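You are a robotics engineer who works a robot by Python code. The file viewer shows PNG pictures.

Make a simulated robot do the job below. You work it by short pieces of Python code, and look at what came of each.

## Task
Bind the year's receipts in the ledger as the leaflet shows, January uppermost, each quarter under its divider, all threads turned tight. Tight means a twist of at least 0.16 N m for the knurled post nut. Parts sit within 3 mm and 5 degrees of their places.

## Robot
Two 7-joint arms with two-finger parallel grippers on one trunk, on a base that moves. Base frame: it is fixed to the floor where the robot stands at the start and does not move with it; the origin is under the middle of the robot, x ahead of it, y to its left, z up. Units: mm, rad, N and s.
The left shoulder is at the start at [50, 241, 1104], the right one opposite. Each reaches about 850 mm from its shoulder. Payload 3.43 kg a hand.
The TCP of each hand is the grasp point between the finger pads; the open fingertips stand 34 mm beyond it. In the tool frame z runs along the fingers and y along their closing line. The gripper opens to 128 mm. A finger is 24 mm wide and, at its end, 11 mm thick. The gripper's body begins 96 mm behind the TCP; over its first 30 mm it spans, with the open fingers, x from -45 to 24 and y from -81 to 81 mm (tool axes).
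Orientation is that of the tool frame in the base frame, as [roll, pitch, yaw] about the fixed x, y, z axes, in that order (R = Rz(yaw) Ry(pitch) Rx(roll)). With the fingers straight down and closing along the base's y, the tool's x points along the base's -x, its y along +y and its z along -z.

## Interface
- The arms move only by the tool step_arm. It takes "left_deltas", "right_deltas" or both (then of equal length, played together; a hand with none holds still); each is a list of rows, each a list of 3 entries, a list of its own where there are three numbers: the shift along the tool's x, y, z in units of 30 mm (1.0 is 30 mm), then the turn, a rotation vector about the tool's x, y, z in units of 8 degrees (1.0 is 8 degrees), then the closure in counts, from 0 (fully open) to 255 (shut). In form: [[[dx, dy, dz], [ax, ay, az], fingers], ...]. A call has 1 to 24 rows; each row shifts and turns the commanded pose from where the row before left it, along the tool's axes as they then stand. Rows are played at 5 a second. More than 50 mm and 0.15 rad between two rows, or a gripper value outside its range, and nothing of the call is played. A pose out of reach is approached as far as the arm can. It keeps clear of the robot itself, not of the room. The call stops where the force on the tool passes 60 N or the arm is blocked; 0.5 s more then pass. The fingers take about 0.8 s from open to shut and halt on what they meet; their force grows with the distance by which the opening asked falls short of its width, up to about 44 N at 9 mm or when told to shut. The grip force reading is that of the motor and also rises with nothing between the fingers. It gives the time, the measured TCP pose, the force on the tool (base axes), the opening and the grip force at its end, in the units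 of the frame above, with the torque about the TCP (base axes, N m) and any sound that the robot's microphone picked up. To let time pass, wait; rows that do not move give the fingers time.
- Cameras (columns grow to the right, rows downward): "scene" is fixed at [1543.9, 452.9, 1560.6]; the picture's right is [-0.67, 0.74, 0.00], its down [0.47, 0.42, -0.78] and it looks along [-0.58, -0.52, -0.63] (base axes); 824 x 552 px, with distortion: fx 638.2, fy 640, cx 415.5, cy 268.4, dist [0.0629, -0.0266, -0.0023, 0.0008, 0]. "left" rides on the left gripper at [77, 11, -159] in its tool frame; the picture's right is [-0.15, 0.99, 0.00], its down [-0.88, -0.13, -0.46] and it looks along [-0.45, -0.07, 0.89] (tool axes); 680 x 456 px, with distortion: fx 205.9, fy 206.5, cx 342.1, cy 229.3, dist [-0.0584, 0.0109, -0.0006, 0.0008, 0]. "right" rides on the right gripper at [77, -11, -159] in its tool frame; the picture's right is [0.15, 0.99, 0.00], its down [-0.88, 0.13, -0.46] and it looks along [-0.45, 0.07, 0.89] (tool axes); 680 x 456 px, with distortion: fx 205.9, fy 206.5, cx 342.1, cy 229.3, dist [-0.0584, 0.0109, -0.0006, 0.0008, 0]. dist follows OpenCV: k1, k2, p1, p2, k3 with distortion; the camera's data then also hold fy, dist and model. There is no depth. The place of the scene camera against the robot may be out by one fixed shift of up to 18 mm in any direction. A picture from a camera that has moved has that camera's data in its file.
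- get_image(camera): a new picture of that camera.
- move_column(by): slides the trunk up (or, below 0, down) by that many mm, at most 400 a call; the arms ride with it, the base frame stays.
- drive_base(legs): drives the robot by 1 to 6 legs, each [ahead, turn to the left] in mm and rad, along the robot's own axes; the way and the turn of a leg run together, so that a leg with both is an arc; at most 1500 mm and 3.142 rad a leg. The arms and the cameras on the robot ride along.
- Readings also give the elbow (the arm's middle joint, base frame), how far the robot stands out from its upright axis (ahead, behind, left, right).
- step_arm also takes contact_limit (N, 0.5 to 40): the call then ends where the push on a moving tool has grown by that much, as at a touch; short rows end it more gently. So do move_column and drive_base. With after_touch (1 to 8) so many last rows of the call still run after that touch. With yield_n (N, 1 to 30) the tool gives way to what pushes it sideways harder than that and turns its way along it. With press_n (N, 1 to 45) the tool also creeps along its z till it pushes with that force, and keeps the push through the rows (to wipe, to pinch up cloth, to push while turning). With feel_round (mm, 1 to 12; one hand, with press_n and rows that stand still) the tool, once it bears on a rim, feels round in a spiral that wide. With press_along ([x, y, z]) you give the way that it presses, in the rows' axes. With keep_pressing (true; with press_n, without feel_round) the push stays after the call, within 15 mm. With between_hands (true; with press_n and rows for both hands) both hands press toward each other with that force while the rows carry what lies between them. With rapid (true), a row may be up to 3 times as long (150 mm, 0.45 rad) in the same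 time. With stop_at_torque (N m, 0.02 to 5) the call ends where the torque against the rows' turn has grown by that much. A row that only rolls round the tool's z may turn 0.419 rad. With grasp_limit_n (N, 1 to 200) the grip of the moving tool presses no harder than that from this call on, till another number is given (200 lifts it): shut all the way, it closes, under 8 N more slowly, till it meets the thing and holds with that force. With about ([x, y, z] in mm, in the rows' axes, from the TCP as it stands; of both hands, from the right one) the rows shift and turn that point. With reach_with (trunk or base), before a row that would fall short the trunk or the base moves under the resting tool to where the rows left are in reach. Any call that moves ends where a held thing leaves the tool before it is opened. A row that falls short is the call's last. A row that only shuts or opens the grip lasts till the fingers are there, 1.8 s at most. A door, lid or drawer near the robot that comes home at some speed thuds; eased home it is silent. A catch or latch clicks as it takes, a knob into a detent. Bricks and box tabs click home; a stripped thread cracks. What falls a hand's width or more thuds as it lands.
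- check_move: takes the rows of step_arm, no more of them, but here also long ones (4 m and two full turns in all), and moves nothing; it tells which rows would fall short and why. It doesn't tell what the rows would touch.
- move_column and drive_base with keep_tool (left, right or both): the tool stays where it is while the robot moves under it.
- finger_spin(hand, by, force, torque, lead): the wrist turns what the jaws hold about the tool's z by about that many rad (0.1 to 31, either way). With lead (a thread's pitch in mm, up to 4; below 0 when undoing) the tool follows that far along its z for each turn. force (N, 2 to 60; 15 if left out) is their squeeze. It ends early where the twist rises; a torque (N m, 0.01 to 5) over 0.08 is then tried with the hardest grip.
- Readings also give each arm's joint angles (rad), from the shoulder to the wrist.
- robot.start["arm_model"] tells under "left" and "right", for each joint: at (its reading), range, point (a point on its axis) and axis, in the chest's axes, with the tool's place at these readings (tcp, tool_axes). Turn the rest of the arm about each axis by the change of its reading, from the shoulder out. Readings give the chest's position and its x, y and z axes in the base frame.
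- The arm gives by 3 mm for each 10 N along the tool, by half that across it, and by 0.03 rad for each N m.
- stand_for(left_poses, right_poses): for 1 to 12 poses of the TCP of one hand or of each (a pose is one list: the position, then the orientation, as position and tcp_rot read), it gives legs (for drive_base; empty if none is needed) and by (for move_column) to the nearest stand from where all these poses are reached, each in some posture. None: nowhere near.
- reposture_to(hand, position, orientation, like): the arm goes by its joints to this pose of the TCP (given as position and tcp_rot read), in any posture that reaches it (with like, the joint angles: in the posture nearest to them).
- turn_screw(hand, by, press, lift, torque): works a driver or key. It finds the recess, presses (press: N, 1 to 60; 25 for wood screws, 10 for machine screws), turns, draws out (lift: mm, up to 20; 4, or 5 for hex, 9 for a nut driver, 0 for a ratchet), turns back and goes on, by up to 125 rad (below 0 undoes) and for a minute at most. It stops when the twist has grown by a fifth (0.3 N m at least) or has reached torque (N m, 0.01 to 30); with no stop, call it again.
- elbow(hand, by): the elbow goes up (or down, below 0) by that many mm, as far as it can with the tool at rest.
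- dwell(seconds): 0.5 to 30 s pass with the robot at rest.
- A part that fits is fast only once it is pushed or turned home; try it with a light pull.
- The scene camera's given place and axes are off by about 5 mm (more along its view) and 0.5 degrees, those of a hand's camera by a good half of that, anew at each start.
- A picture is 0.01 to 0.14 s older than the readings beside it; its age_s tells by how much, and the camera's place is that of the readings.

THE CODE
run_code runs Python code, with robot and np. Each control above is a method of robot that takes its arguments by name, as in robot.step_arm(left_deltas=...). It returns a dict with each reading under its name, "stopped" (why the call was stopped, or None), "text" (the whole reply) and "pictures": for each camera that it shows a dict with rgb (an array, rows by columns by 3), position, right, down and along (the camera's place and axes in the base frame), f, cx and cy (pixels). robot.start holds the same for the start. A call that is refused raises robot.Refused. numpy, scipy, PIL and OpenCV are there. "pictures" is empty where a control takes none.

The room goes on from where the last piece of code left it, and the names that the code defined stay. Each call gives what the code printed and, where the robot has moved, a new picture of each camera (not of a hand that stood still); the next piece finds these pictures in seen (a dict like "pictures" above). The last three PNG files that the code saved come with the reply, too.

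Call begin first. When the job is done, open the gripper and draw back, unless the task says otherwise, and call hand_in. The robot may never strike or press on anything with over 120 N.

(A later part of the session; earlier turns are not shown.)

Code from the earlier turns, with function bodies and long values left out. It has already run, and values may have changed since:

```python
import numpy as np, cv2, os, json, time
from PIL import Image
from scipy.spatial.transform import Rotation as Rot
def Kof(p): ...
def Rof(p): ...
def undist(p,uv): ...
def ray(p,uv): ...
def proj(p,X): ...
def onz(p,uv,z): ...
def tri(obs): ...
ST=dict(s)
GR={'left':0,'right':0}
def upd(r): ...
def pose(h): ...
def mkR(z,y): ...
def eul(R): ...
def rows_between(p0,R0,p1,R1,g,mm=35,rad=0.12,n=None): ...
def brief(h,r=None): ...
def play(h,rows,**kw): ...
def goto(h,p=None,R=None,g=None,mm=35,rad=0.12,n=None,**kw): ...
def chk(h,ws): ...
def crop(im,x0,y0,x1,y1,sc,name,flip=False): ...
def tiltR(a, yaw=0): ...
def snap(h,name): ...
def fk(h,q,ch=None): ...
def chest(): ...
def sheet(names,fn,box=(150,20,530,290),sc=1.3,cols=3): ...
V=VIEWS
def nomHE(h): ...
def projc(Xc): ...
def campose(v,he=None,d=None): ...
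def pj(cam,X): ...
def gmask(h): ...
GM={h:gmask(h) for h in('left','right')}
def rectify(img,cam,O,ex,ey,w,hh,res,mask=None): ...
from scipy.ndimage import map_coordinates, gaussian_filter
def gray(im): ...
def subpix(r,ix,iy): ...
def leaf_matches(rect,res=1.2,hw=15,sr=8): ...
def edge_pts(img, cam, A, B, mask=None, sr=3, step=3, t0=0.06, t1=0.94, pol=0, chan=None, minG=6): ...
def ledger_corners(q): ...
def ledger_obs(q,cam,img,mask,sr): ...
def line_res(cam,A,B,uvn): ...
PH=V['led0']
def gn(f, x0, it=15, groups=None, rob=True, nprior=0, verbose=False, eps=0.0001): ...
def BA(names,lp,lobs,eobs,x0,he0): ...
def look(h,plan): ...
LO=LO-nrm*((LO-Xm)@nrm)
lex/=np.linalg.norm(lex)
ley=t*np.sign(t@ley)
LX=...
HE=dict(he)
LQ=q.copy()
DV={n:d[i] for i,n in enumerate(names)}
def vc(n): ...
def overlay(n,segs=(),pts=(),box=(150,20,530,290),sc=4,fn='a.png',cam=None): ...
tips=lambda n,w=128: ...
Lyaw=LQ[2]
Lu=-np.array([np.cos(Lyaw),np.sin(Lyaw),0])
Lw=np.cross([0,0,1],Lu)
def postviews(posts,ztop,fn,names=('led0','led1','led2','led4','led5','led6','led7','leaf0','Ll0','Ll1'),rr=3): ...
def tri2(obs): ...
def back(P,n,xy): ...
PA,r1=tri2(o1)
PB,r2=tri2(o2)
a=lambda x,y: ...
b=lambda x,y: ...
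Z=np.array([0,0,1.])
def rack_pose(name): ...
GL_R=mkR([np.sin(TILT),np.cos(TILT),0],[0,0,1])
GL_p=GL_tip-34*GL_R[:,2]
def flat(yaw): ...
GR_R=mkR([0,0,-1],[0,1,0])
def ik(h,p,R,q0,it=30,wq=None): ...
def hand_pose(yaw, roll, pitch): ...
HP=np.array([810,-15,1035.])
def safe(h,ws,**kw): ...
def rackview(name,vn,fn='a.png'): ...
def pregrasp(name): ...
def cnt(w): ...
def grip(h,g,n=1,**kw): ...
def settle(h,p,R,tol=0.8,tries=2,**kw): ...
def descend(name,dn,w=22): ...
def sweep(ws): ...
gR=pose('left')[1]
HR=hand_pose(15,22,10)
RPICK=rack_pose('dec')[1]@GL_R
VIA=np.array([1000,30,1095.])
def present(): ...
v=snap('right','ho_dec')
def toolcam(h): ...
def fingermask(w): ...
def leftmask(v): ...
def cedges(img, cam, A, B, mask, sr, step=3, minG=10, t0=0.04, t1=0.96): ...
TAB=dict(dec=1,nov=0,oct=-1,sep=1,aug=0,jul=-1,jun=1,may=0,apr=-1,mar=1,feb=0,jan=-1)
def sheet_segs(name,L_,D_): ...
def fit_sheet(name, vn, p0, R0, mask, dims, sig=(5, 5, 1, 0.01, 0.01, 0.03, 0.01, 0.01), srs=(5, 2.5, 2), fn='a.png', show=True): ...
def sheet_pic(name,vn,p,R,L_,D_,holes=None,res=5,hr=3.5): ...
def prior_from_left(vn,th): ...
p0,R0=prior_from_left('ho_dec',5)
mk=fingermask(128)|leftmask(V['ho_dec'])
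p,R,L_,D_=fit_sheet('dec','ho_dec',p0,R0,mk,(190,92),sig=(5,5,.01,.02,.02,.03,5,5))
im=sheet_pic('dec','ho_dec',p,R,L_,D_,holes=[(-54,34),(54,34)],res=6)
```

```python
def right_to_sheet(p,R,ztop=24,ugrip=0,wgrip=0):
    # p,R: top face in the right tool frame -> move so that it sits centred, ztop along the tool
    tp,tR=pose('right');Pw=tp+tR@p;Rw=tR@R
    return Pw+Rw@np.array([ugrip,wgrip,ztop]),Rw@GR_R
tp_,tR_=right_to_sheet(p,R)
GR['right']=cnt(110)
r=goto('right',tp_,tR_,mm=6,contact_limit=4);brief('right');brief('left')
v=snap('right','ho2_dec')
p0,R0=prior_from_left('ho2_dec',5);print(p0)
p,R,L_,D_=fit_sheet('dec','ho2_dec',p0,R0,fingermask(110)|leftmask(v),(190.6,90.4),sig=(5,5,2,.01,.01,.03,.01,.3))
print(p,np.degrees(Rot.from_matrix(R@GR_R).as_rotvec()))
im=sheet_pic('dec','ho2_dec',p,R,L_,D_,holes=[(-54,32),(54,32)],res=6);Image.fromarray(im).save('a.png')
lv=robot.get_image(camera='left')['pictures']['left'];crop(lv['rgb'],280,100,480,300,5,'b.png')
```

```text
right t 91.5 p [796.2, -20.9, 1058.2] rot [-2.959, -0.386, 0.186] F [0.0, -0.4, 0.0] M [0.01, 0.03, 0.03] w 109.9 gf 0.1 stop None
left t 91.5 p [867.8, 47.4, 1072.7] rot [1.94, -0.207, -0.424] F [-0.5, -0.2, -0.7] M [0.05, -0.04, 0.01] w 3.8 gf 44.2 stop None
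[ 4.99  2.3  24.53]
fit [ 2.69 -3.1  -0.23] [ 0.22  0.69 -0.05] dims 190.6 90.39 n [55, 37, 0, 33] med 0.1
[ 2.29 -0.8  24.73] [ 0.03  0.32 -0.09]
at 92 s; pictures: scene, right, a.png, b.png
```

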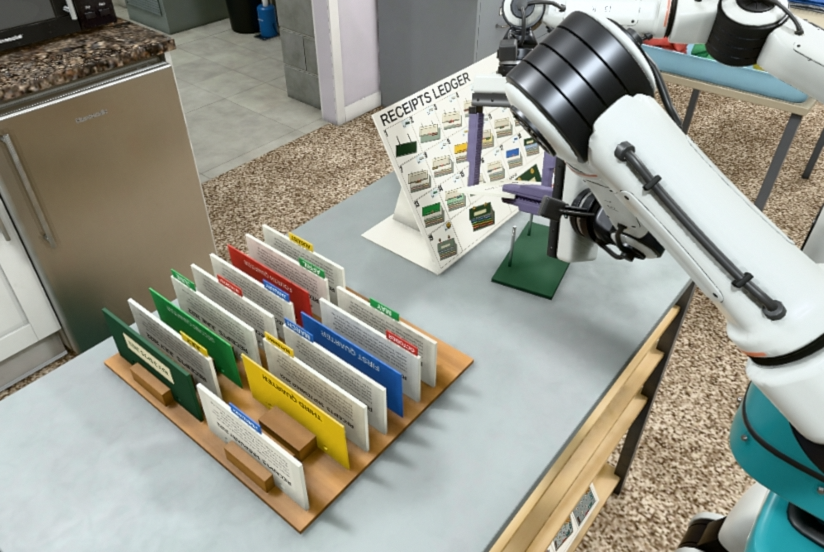

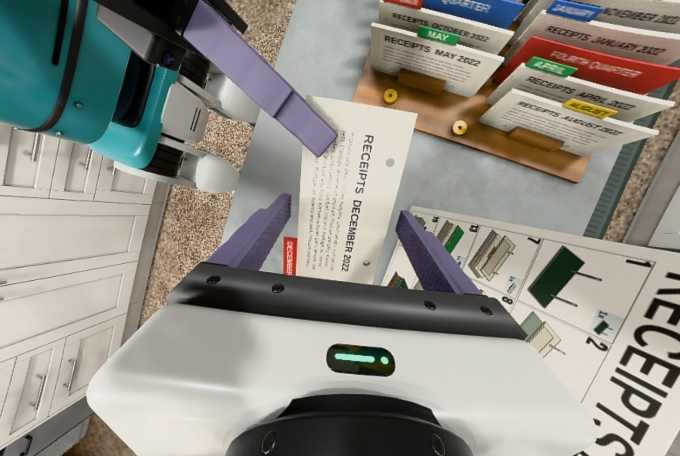

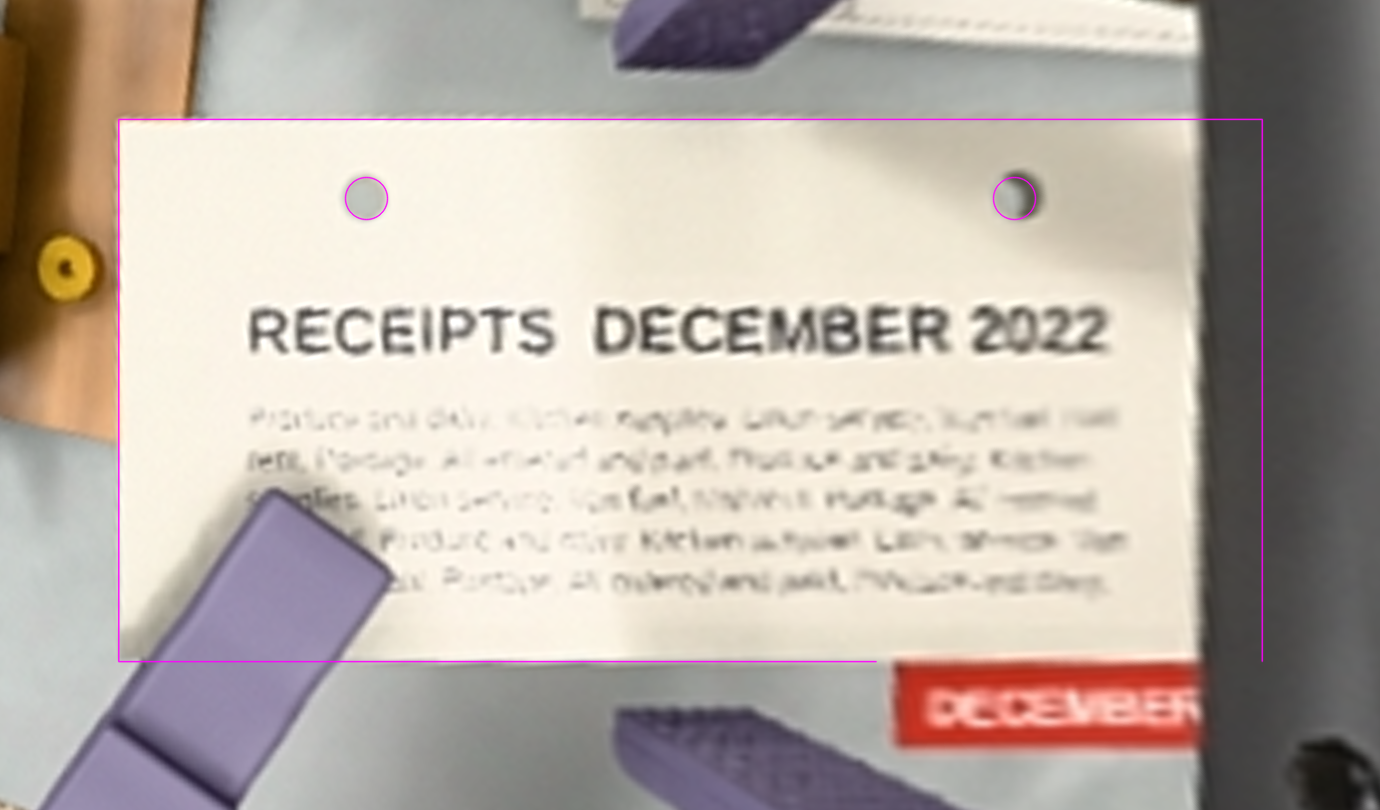

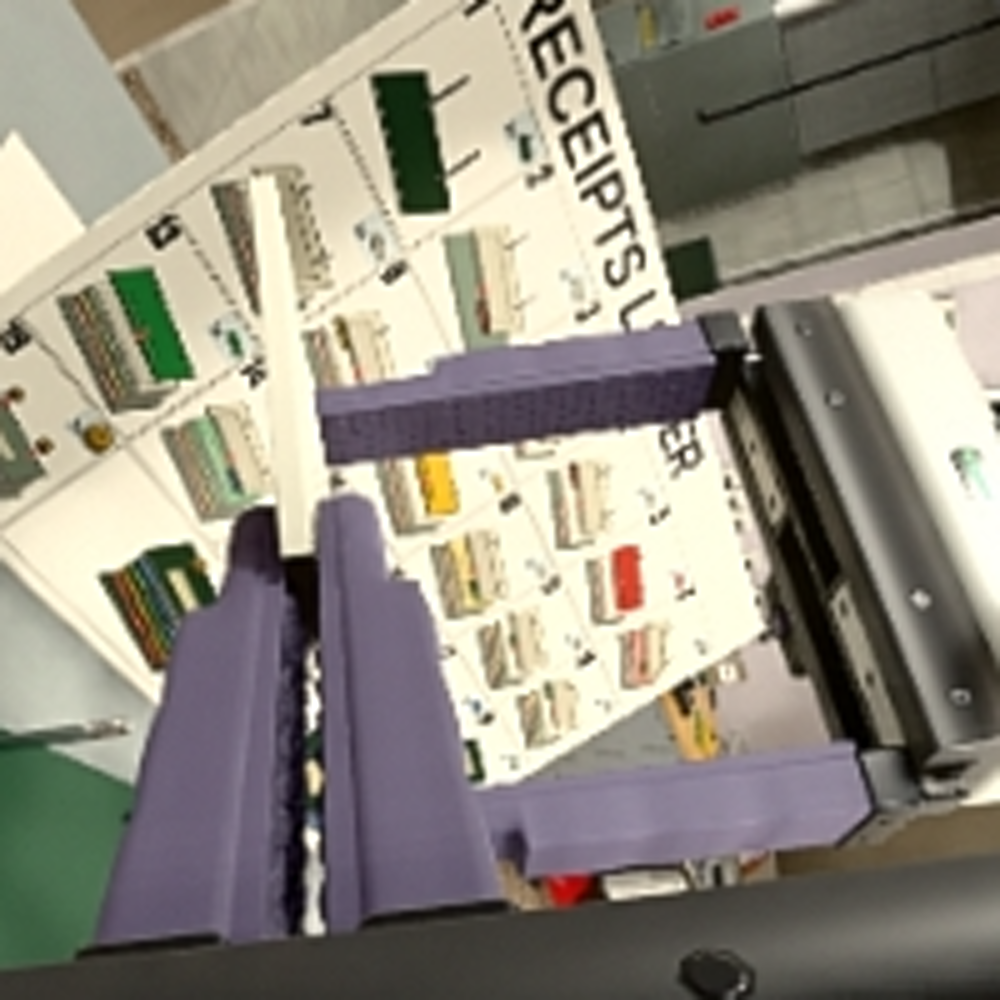

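```python
tp,tR=pose('right')
goto('right',tp+tR@np.array([0,p[1],0]),n=1)
grip('right',255,grasp_limit_n=28);brief('right');brief('left');print(ST['text'])
v=snap('right','ho3_dec')
p,R,L_,D_=fit_sheet('dec','ho3_dec',p,R,fingermask(90)|leftmask(v),(190.6,90.4),sig=(5,5,2,.01,.01,.03,.01,.3))
print(p,np.degrees(Rot.from_matrix(R@GR_R).as_rotvec()))
im=sheet_pic('dec','ho3_dec',p,R,L_,D_,holes=[(-54,32),(54,32)],res=6);Image.fromarray(im).save('a.png')
```

```text
right t 93.4 p [797.6, -20.6, 1057.2] rot [-2.959, -0.386, 0.184] F [0.7, -0.6, 0.3] M [-0.01, -0.02, -0.08] w 89.1 gf 24.7 stop None
left t 93.4 p [867.8, 47.7, 1072.8] rot [1.94, -0.207, -0.426] F [-0.6, 1.1, -0.6] M [0.03, 0.01, -0.05] w 3.8 gf 44.0 stop None
t: 93.4
left_position: [867.8, 47.7, 1072.8]
left_tcp_rot: [1.94, -0.207, -0.426]
left_wrist_force: [-0.6, 1.1, -0.6]
left_mean force: [-0.09, 0.12, -0.42]
left_moment: [0.03, 0.01, -0.05]
left_width: 3.8
left_gripper_force: 44.0
left_joint angles: [2.203, 0.108, -2.306, 2.204, -2.777, 1.157, -2.581]
left_elbow: [1148.2, 248.8, 1378.7]
right_position: [797.6, -20.6, 1057.2]
right_tcp_rot: [-2.959, -0.386, 0.184]
right_wrist_force: [0.7, -0.6, 0.3]
right_mean force: [0.01, -0.24, 0.25]
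right_moment: [-0.01, -0.02, -0.08]
right_width: 89.1
right_gripper_force: 24.7
right_joint angles: [1.833, 0.246, -1.962, 0.777, -0.742, 1.592, -1.29]
right_elbow: [590.1, 192.7, 1276.3]
right joints allow a turn about the tool's z of: [4.363, -1.745]
trunk travel left (down, up): [-376.0, 25.0]
robot x, y, heading: [877.3, 546.2, -1.54]
stands out: [674.0, 280.0, 332.0, 370.0]
chest position: [877.4, 547.7, 1205.2]
chest axes: [[0.032, -0.9995, 0.0], [0.9995, 0.032, 0.0], [0.0, 0.0, 1.0]]
fit [0.06 0.61 0.48] [ 0.06 -0.02  0.1 ] dims 190.6 90.42 n [43, 38, 0, 15] med 0.09
[ 2.24 -0.19 24.25] [-0.03  0.3  -0.19]
at 93 s; pictures: scene, right, a.png
```

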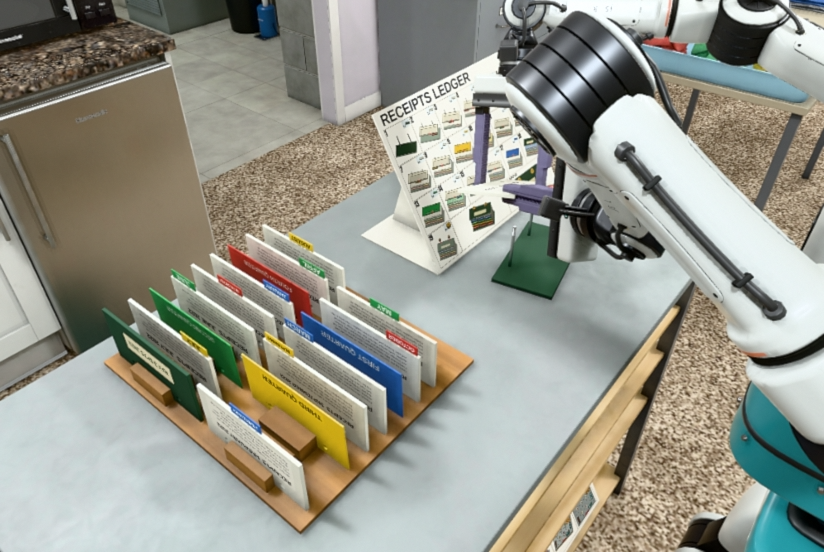

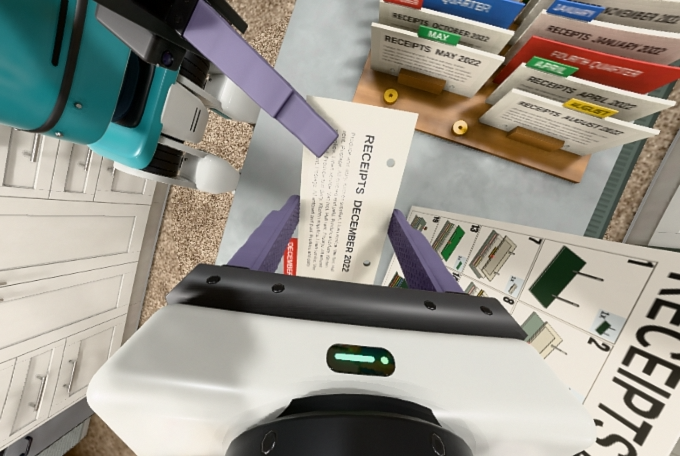

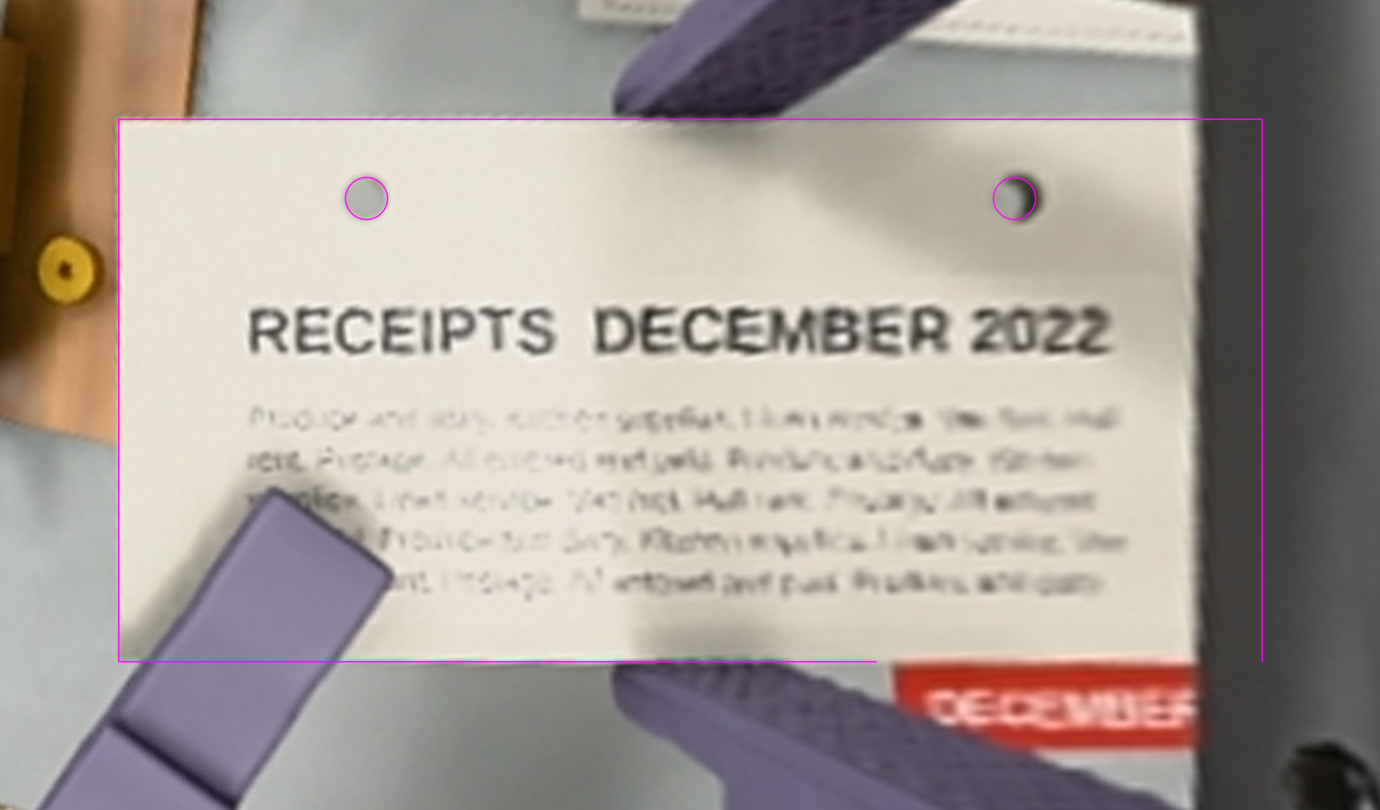

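```python
def left_release():
    grip('left',cnt(30))
    pl,Rl=pose('left')
    safe('left',[(pl-Rl[:,2]*45+(Rl@GL_R.T)[:,0]*-15,Rl)],mm=15)
    tp,tR=pose('right')
    safe('right',[(tp-tR[:,0]*40,tR)],mm=15)
left_release();brief('left');brief('right')
RPL=flat(Lyaw)@GR_R
PM=(PA+PB)/2;ZP=PM[2];print(PM,np.degrees(np.arctan2(*(PB-PA)[[1,0]])),np.degrees(Lyaw))
above=PM-Lw*32.2+Z*(24+5+25)
safe('right',[(above+Z*25,RPL),(above,RPL)],mm=20,rad=0.08)
safe('left',[(VIA,RPICK)])
brief('right');print(ST['right_joint angles'],ST['left_joint angles'])
v=snap('right','ab_dec')
p,R,L_,D_=fit_sheet('dec','ab_dec',p,R,fingermask(90),(190.6,90.4),sig=(5,5,2,.01,.01,.03,.01,.3))
print(p,np.degrees(Rot.from_matrix(R@GR_R).as_rotvec()))
im=sheet_pic('dec','ab_dec',p,R,L_,D_,holes=[(-54,32),(54,32)],res=6);Image.fromarray(im).save('a.png')
```

```text
left t 96.9 p [894.4, 91.0, 1095.7] rot [1.94, -0.207, -0.426] F [-0.7, 0.7, 0.2] M [0.0, 0.01, 0.0] w 30.0 gf 0.0 stop None
right t 96.9 p [760.1, -27.8, 1043.1] rot [-2.959, -0.386, 0.184] F [-0.4, -0.2, 0.0] M [-0.02, 0.02, -0.04] w 89.1 gf 25.0 stop None
[710.66 -36.48 933.37] 15.588684817678775 15.733192681002501
right t 103.5 p [702.4, -7.7, 986.8] rot [-3.138, -0.005, 0.281] F [-0.4, 0.9, 0.0] M [-0.02, 0.01, -0.01] w 89.1 gf 25.0 stop None
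[1.983, 0.452, -2.211, 1.337, -1.08, 1.253, -1.136] [1.993, 0.564, -1.78, 1.955, -1.838, 1.361, -1.676]
fit [-0.01  0.17  0.03] [-0.12 -0.38  0.05] dims 190.6 90.4 n [37, 37, 0, 30] med 0.09
[ 2.25 -0.02 24.22] [ 0.09 -0.08 -0.24]
at 103 s; pictures: scene, right, left, a.png
```

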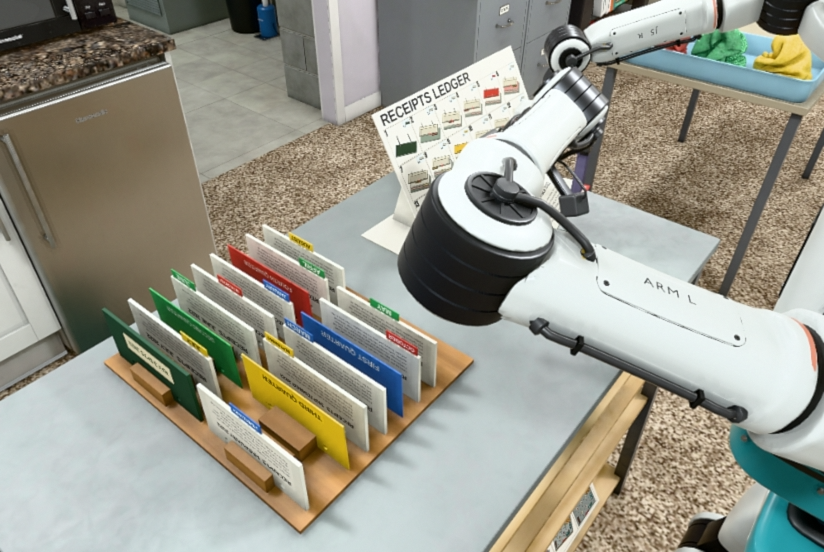

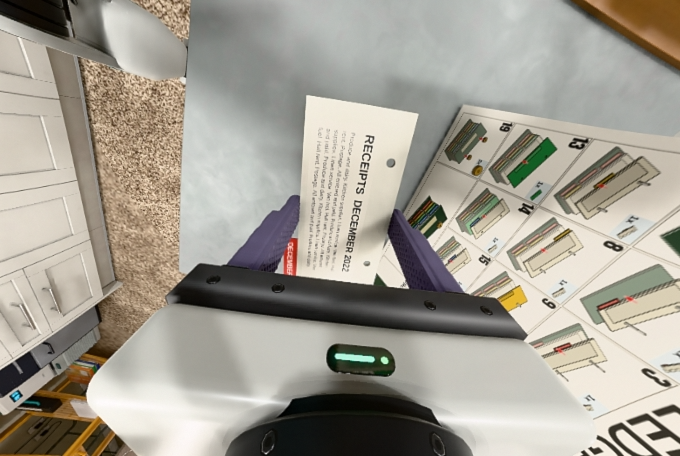

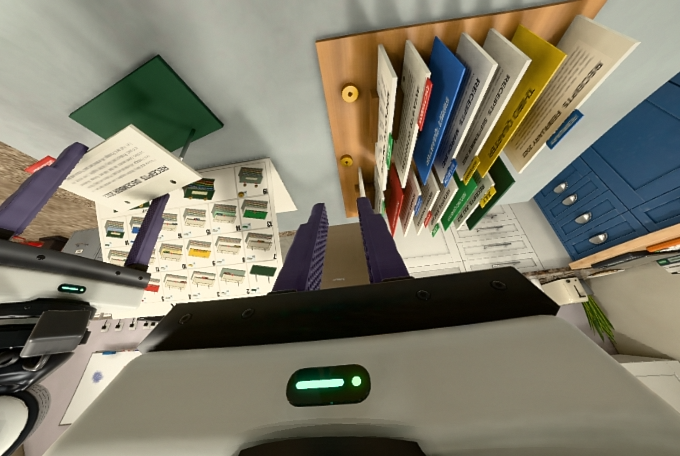

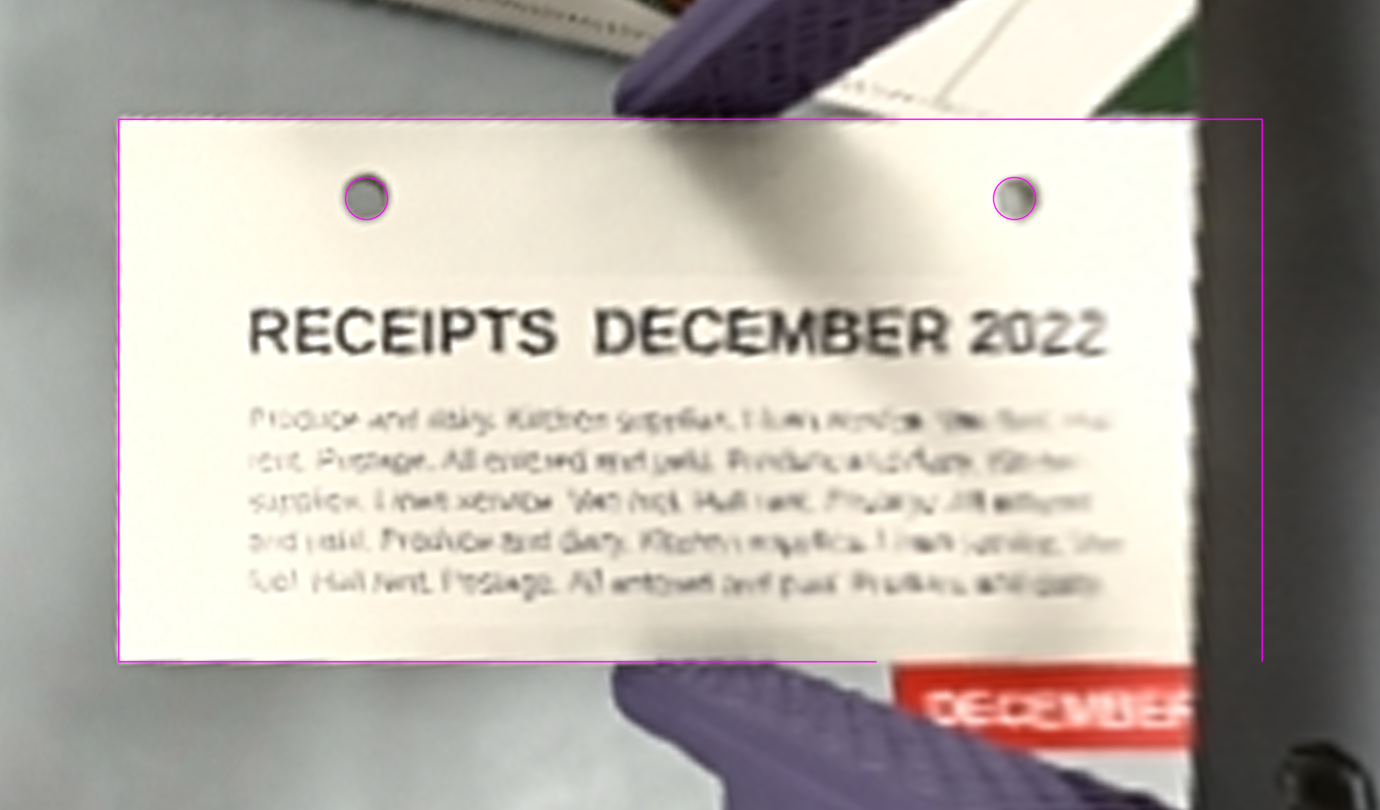

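```python
# leaflet mosaic on the fitted plane
Xm=LX.mean(0);nrm=np.linalg.svd(LX-Xm)[2][2]
LO=LO-nrm*((LO-Xm)@nrm);lex=lex-nrm*(lex@nrm);lex/=np.linalg.norm(lex);t=np.cross(nrm,lex);ley=t*np.sign(t@ley)
RES=1.5;acc=0;ww=0
for n in ['leaf0','leaf1','leaf2','led2','led3','led4','led5','led6']:
    im,ok,uv=rectify(V[n]['rgb'],vc(n),LO,lex,ley,410,305,RES,GM['right'])
    J=np.stack([np.gradient(uv,axis=1),np.gradient(uv,axis=0)],-1);sv=np.clip(np.linalg.svd(J,compute_uv=False)[...,1],0,1.2)
    w=cv2.GaussianBlur(cv2.erode((ok>0).astype(np.float32),np.ones((15,15))),(0,0),3)*sv**4*(ok>0)
    g=gray(im);m=(ok>0).astype(np.float32);g=g/(cv2.GaussianBlur(g*m,(0,0),25)/(cv2.GaussianBlur(m,(0,0),25)+1e-6)+1e-3)
    acc=acc+g*w;ww=ww+w
MOS=gaussian_filter((acc/(ww+1e-9)*150).astype(np.float32),0.8);MOK=ww>0.002
Image.fromarray(np.clip(MOS,0,255).astype(np.uint8)).save('b.png')
def localize(vn,mask,show=True,hw=16,sr=7):
    v=V[vn];d=np.zeros(6)
    for it in range(2):
        im,ok,uv=rectify(v['rgb'],campose(v,None,d),LO,lex,ley,410,305,RES,mask);G=gaussian_filter(gray(im),0.8)
        Xs=[];us=[]
        for cy in range(hw+sr+1,MOS.shape[0]-hw-sr-1,14):
            for cx in range(hw+sr+1,MOS.shape[1]-hw-sr-1,14):
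                if ok[cy-hw-3:cy+hw+4,cx-hw-3:cx+hw+4].min()==0 or not MOK[cy-hw:cy+hw+1,cx-hw:cx+hw+1].all(): continue
                T=MOS[cy-hw:cy+hw+1,cx-hw:cx+hw+1];gy,gx=np.gradient(T)
                if np.linalg.eigvalsh([[np.mean(gx*gx),np.mean(gx*gy)],[np.mean(gx*gy),np.mean(gy*gy)]])[0]<8: continue
                r=cv2.matchTemplate(G[cy-hw-sr:cy+hw+sr+1,cx-hw-sr:cx+hw+sr+1],T,cv2.TM_CCOEFF_NORMED)
                iy,ix=np.unravel_index(r.argmax(),r.shape)
                if r.max()<0.85 or min(ix,iy)==0 or max(ix,iy)==2*sr: continue
                x,y=subpix(r,ix,iy);x+=cx-sr;y+=cy-sr
                us.append([map_coordinates(uv[...,k],[[y],[x]],order=1)[0] for k in(0,1)]);Xs.append(LO+cx/RES*lex+cy/RES*ley)
        Xs=np.array(Xs);us=np.array(us)
        f=lambda x:np.r_[((pj(campose(v,None,x*[1,1,1,1e-3,1e-3,1e-3]),Xs)-us)/0.3).ravel(),x/[.8,.8,.8,1.7,1.7,1.7]]
        x,r,sd=gn(f,np.zeros(6),nprior=6);d=x*[1,1,1,1e-3,1e-3,1e-3]
    if show: print('loc n',len(Xs),'d',x,'sd',sd[:3],'med',np.median(np.abs(r[:-6])*.3).round(2))
    DV[vn]=d
    return v['tp']+d[:3],Rot.from_rotvec(d[3:]).as_matrix()@v['tR']
HOLE=np.array([[54.15,32.25,0],[-54.15,32.25,0]])
def heldmask(p,R,w=90):
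    m=fingermask(w);cs=p+np.array([[a*99,b,0] for a in(-1,1) for b in(-62,49)])@R.T
    pts=np.vstack([np.linspace(cs[i],cs[j],8) for i,j in((0,1),(1,3),(3,2),(2,0))])
    cv2.fillConvexPoly(m,cv2.convexHull(np.round(pj(HE['right'],pts)).astype(np.int32)),255);return m
def hole_err(tp,tR,p,R,th,holes=None):
    H=tp+(p+((HOLE if holes is None else holes)-[0,0,th])@R.T)@tR.T
    return (H-np.array([PA,PB]))@np.array([Lu,Lw,Z]).T
tp,tR=localize('ab_dec',heldmask(p,R))
print(hole_err(tp,tR,p,R,5));print(hole_err(*pose('right'),p,R,5))
```

```text
loc n 239 d [-0.61 -0.11  0.76 -1.7   0.54  0.76] sd [0.18 0.1  0.16] med 0.04
[[-1.96  2.9  24.63]
 [-1.97  1.39 25.1 ]]
[[-2.58  2.87 23.77]
 [-2.58  1.45 24.35]]
at 103 s; pictures: b.png
```

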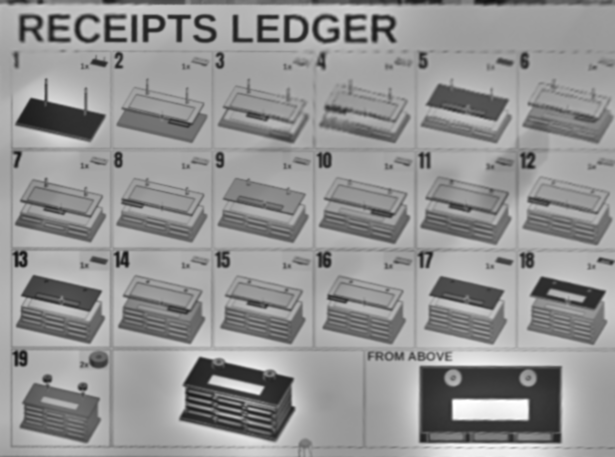

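```python
def post_frame():
    u=(PA-PB)*[1,1,0];u=u/np.linalg.norm(u);return (PA+PB)/2,np.array([u,np.cross(Z,u),Z]).T
def want(p,R,th,h,holes=None):
    Hh=(HOLE if holes is None else holes).mean(0)
    m,F=post_frame();tR=F@R.T
    return m+Z*h-tR@(p+R@(Hh-[0,0,th])),tR
def relmove(h,tp,tR,p1,R1,**kw):
    mm=kw.pop('mm',10);n=kw.pop('n',None)
    return play(h,rows_between(tp,tR,p1,R1,GR[h],mm,0.05,n),**kw)
def servo(name,p,R,th,h,tol=0.3,tries=5,w=90,holes=None):
    for i in range(tries+1):
        snap('right','sv');tp,tR=localize('sv',heldmask(p,R,w),show=False)
        e=hole_err(tp,tR,p,R,th,holes);print(' servo',e.ravel(),'d',DV['sv'][:3])
        if (np.abs(e[:,1]).max()<tol+0.1 and abs(e[:,0].mean())<tol and abs(e[:,2].mean()-h)<1.2) or i==tries: return tp,tR,e
        relmove('right',tp,tR,*want(p,R,th,h,holes),mm=6)
tp,tR,e=servo('dec',p,R,5,3)
brief('right')
im=sheet_pic('dec','sv',p,R,L_,D_,res=6);Image.fromarray(im).save('a.png')
```

```text
servo [-1.96  2.9  24.63 -1.97  1.39 25.09] d [-0.61 -0.11  0.76]
 servo [-0.39 -0.58  2.64 -0.4  -0.12  2.49] d [-0.39  0.75 -1.08]
 servo [-1.1  -0.19  3.36 -1.11 -0.76  3.71] d [ 0.78 -0.77 -0.75]
 servo [0.17 0.42 3.47 0.16 0.12 3.69] d [0.08 0.52 0.38]
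 servo [ 0.87 -0.81  2.13  0.86 -0.16  1.99] d [0.93 0.86 0.32]
 servo [-0.71 -0.08  2.86 -0.72 -0.32  3.02] d [-0.05  0.4  -0.12]
right t 106.6 p [700.4, -6.0, 965.6] rot [3.139, 0.0, 0.269] F [0.9, -0.4, -0.4] M [-0.03, -0.02, -0.03] w 89.1 gf 25.1 stop None
at 107 s; pictures: scene, right, a.png
```

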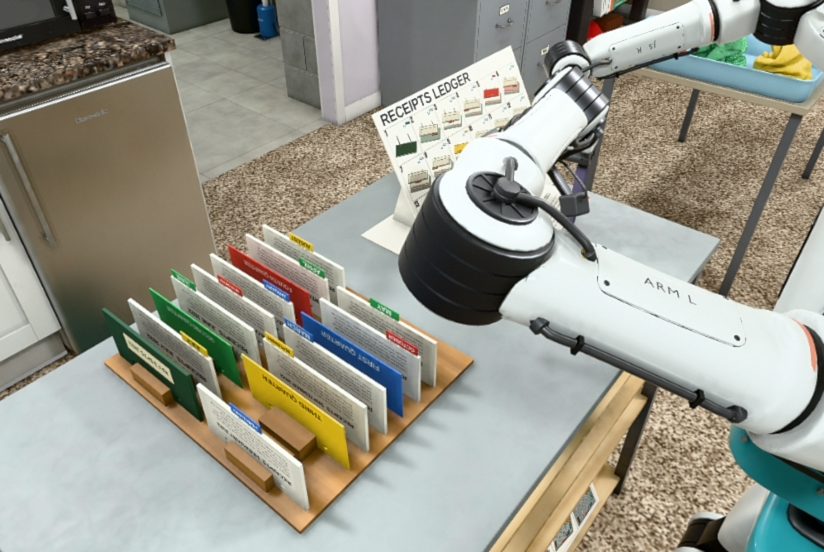

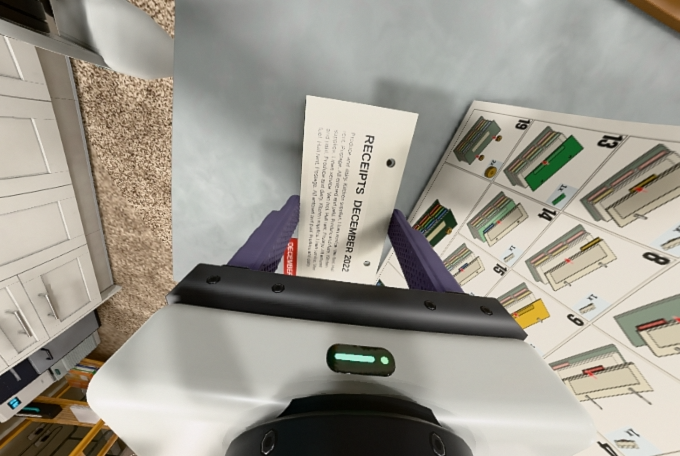

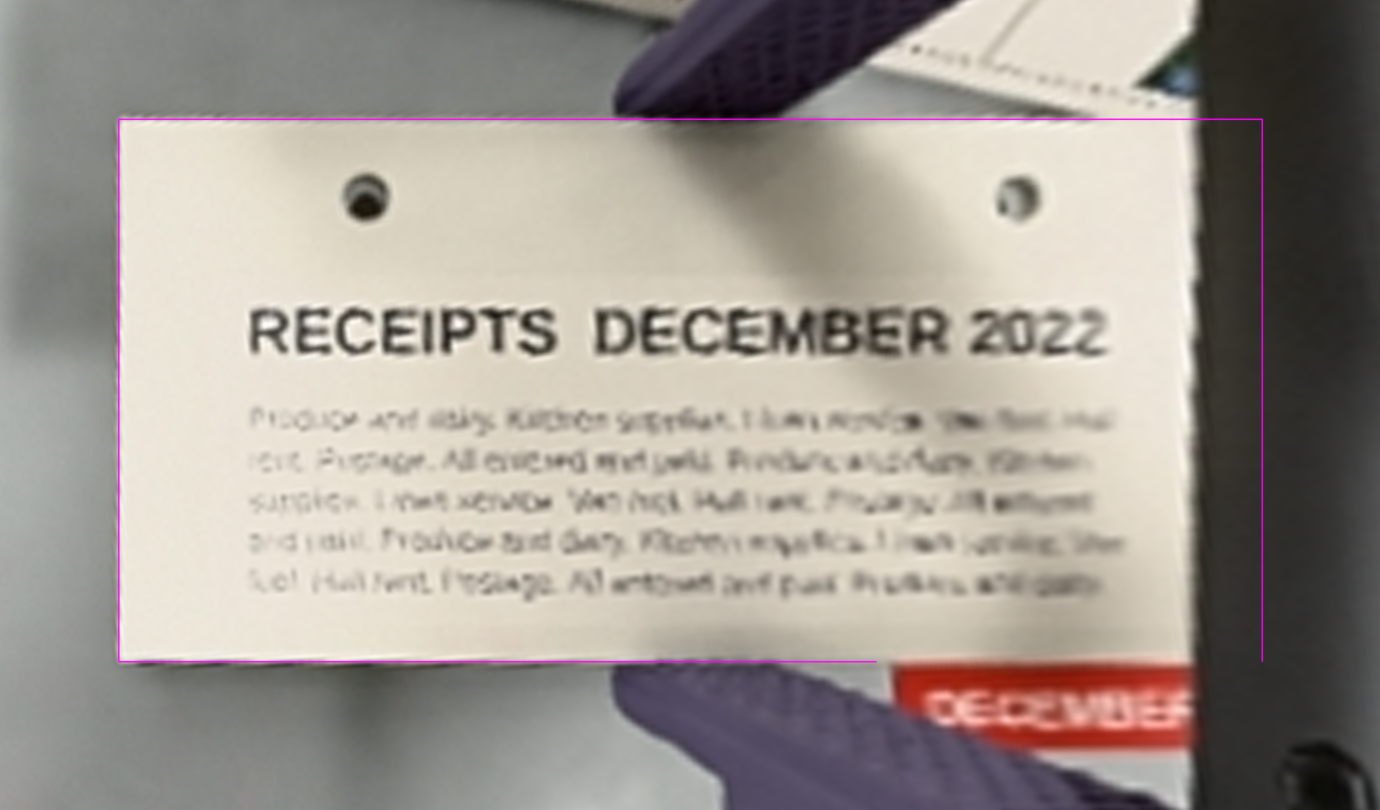

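```python
def insert(p,R,th,tp,tR,depth=9,lim=3,holes=None,w=90):
    p1,R1=want(p,R,th,2.5,holes);p2,R2=want(p,R,th,-depth,holes)
    rows=rows_between(tp,tR,p1,R1,GR['right'],n=1)+rows_between(p1,R1,p2,R2,GR['right'],n=16)
    r=play('right',rows,contact_limit=lim);brief('right')
    snap('right','sv');tp,tR=localize('sv',heldmask(p,R,w),show=False)
    e=hole_err(tp,tR,p,R,th,holes);print(' after',e.ravel())
    return r,tp,tR,e
r,tp,tR,e=insert(p,R,5,tp,tR)
im=sheet_pic('dec','sv',p,R,L_,D_,res=6);Image.fromarray(im).save('a.png')
```

```text
right t 110.2 p [698.6, -5.8, 953.3] rot [3.139, 0.0, 0.269] F [1.2, 0.7, -0.5] M [-0.02, -0.01, 0.01] w 89.1 gf 25.2 stop None
 after [ 0.97 -0.05 -8.67  0.96 -0.26 -8.45]
at 110 s; pictures: scene, right, a.png
```

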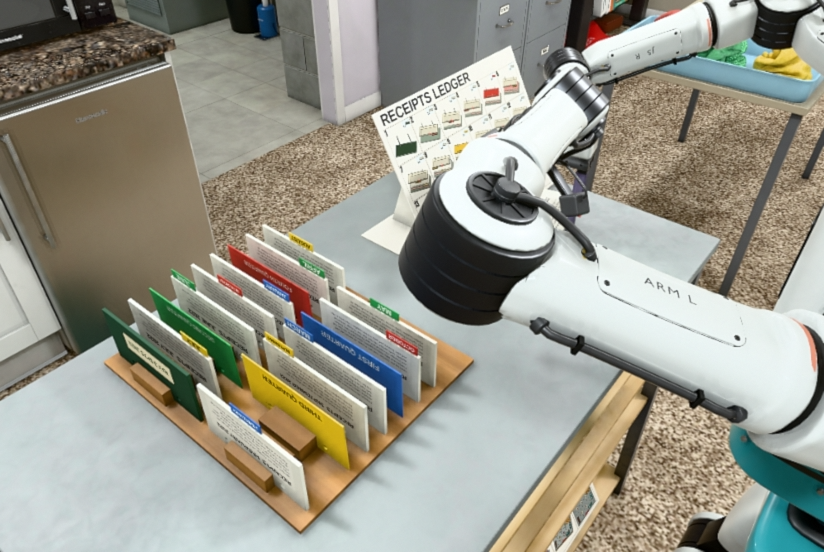

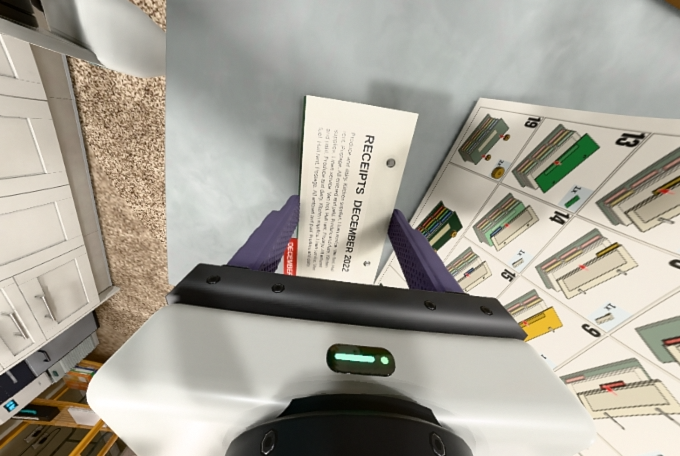

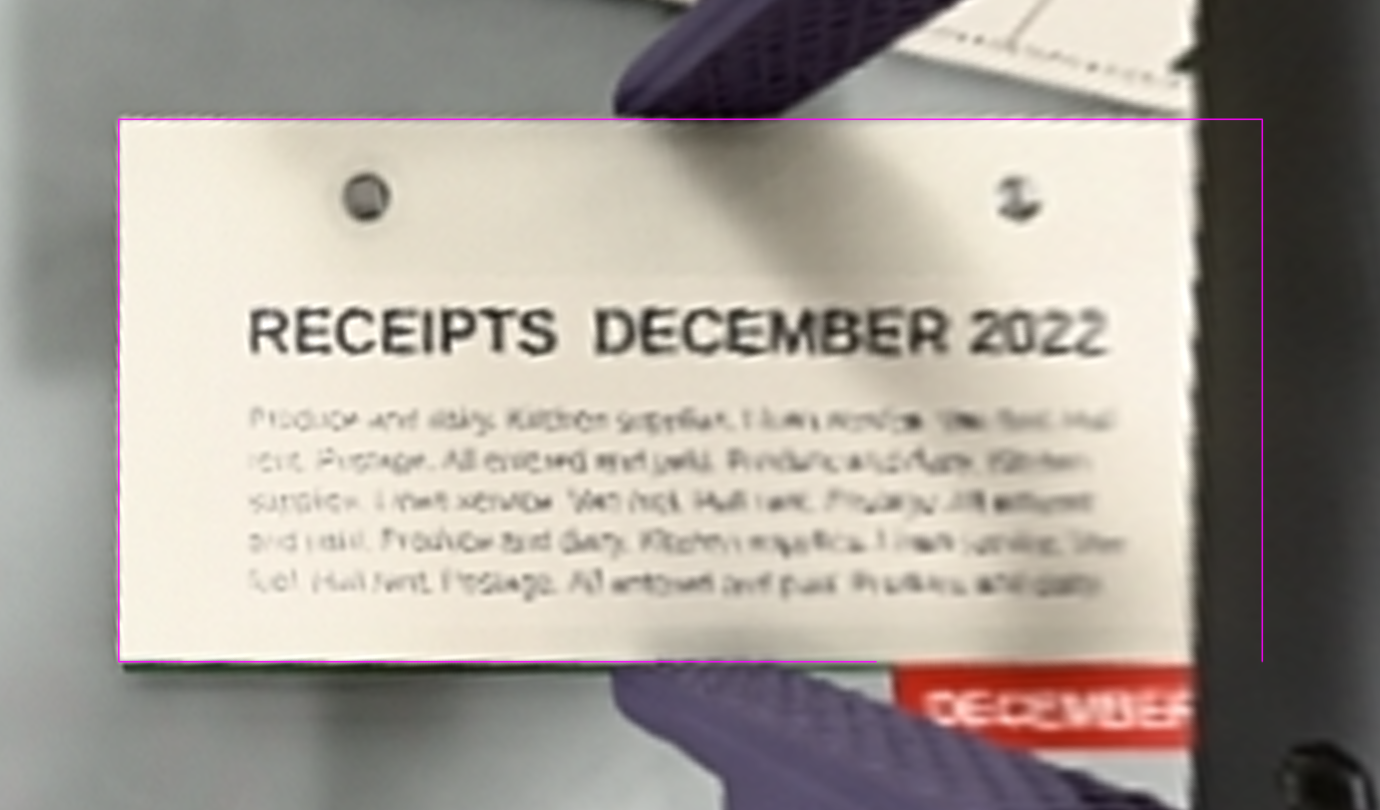

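```python
def lower(p,R,th,tp,tR,ztip,lim=4,holes=None,w=90):
    p2,R2=want(p,R,th,0,holes);p2=p2.copy();p2[2]=ztip+34
    r=relmove('right',tp,tR,p2,R2,n=int(min(24,max(4,(tp[2]-p2[2])/2))),contact_limit=lim);brief('right')
    snap('right','sv');tp,tR=localize('sv',heldmask(p,R,w),show=False)
    e=hole_err(tp,tR,p,R,th,holes);print(' lowered',e.ravel(),'tip z',round(tp[2]-34,1))
    return r,tp,tR,e
r,tp,tR,e=lower(p,R,5,tp,tR,848)
```

```text
right t 115.4 p [699.6, -6.5, 881.6] rot [3.141, 0.0, 0.269] F [-0.6, 0.1, 1.6] M [0.06, 0.03, 0.0] w 89.1 gf 24.8 stop None
 lowered [ -0.38   0.09 -81.11  -0.39  -0.06 -80.8 ] tip z 847.6
at 115 s; pictures: scene, right
```

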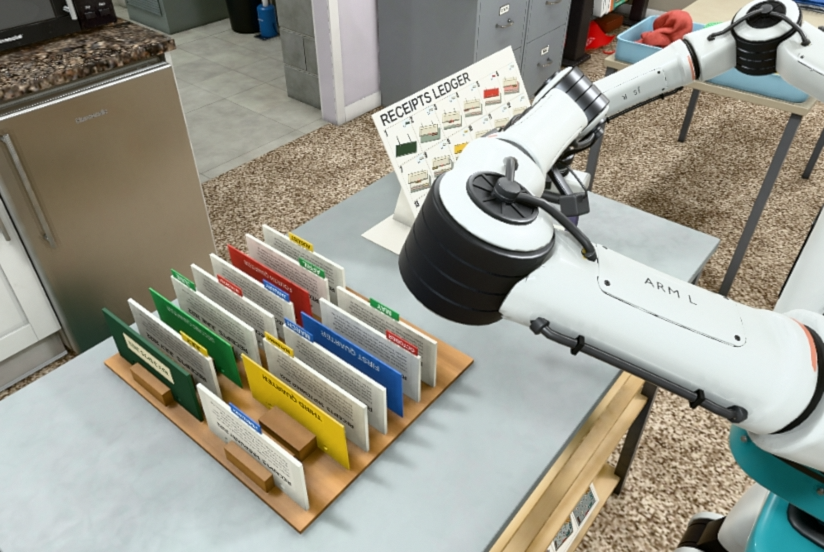

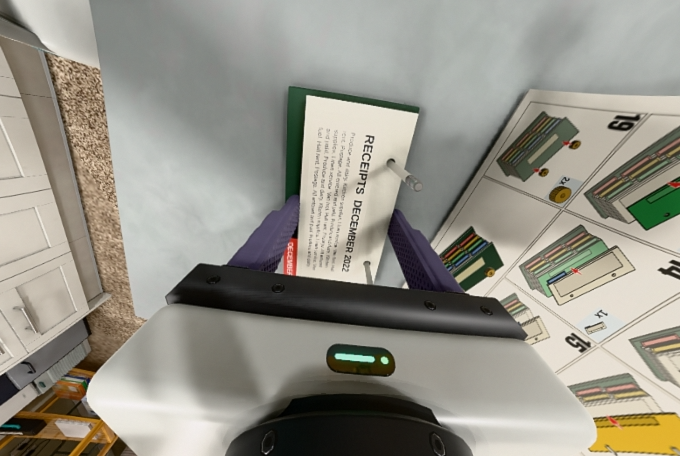

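```python
def release():
    r=grip('right',cnt(106),n=2)
    if 'sound' in r['text']: print([l for l in r['text'].split('\n') if 'sound' in l])
    tp,tR=pose('right')
    r=goto('right',tp+Z*12,mm=4,contact_limit=4)
    if r['stopped']: raise Exception('stop')
    GR['right']=0
    goto('right',[tp[0],tp[1],995],mm=25)
    goto('right',PM-Lw*32+Lu*-10+Z*62,RPL)
def ledger_check(vn,ztop=None):
    localize(vn,heldmask(np.array([0,0,140.]),GR_R.T,128)|GM['right'],show=False);cam=vc(vn)
    C0=ledger_corners(LQ);obs=[]
    for k in range(4):
        A,B=C0[k],C0[(k+1)%4]
        if (cam[0]-A)@np.cross(B-A,Z)>0: A=A-Z*6;B=B-Z*6
        e=[uv for t,uv in edge_pts(V[vn]['rgb'],cam,A,B,GM['right'],sr=2.5,chan=V[vn]['rgb'][...,0].astype(np.float32),minG=25,pol=0,step=3)]
        if len(e)>3:
            X=np.array([onz(dict(PH,position=cam[0],right=cam[1][:,0],down=cam[1][:,1],along=cam[1][:,2]),uv,A[2]) for uv in e])
            nn=np.cross(B-A,Z);nn/=np.linalg.norm(nn);obs.append((k,len(e),np.round(np.median((X-A)@nn),2)))
    print('ledger edges out by',[(k,n,float(d)) for k,n,d in obs])
def stack_pic(vn,ztop,fn='a.png'):
    m,F=post_frame();sg=[];c=m-F[:,1]*32.25;c[2]=ztop
    for A,B in sheet_segs('x',190.4,90.2): sg.append((c+F@A,c+F@B))
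    C=ledger_corners(LQ);sg+=[(C[k],C[(k+1)%4]) for k in range(4)]
    overlay(vn,sg,[PA,PB],box=(260,80,440,270),sc=5,fn=fn)
release()
snap('right','st_dec');ledger_check('st_dec');stack_pic('st_dec',851)
pregrasp('nov');rackview('nov','pre_nov','b.png')
```

```text
ledger edges out by [(0, 41, -3.29), (1, 27, -0.03), (2, 41, -0.26), (3, 19, -4.02)]
at 121 s; pictures: scene, right, left, a.png, b.png
```

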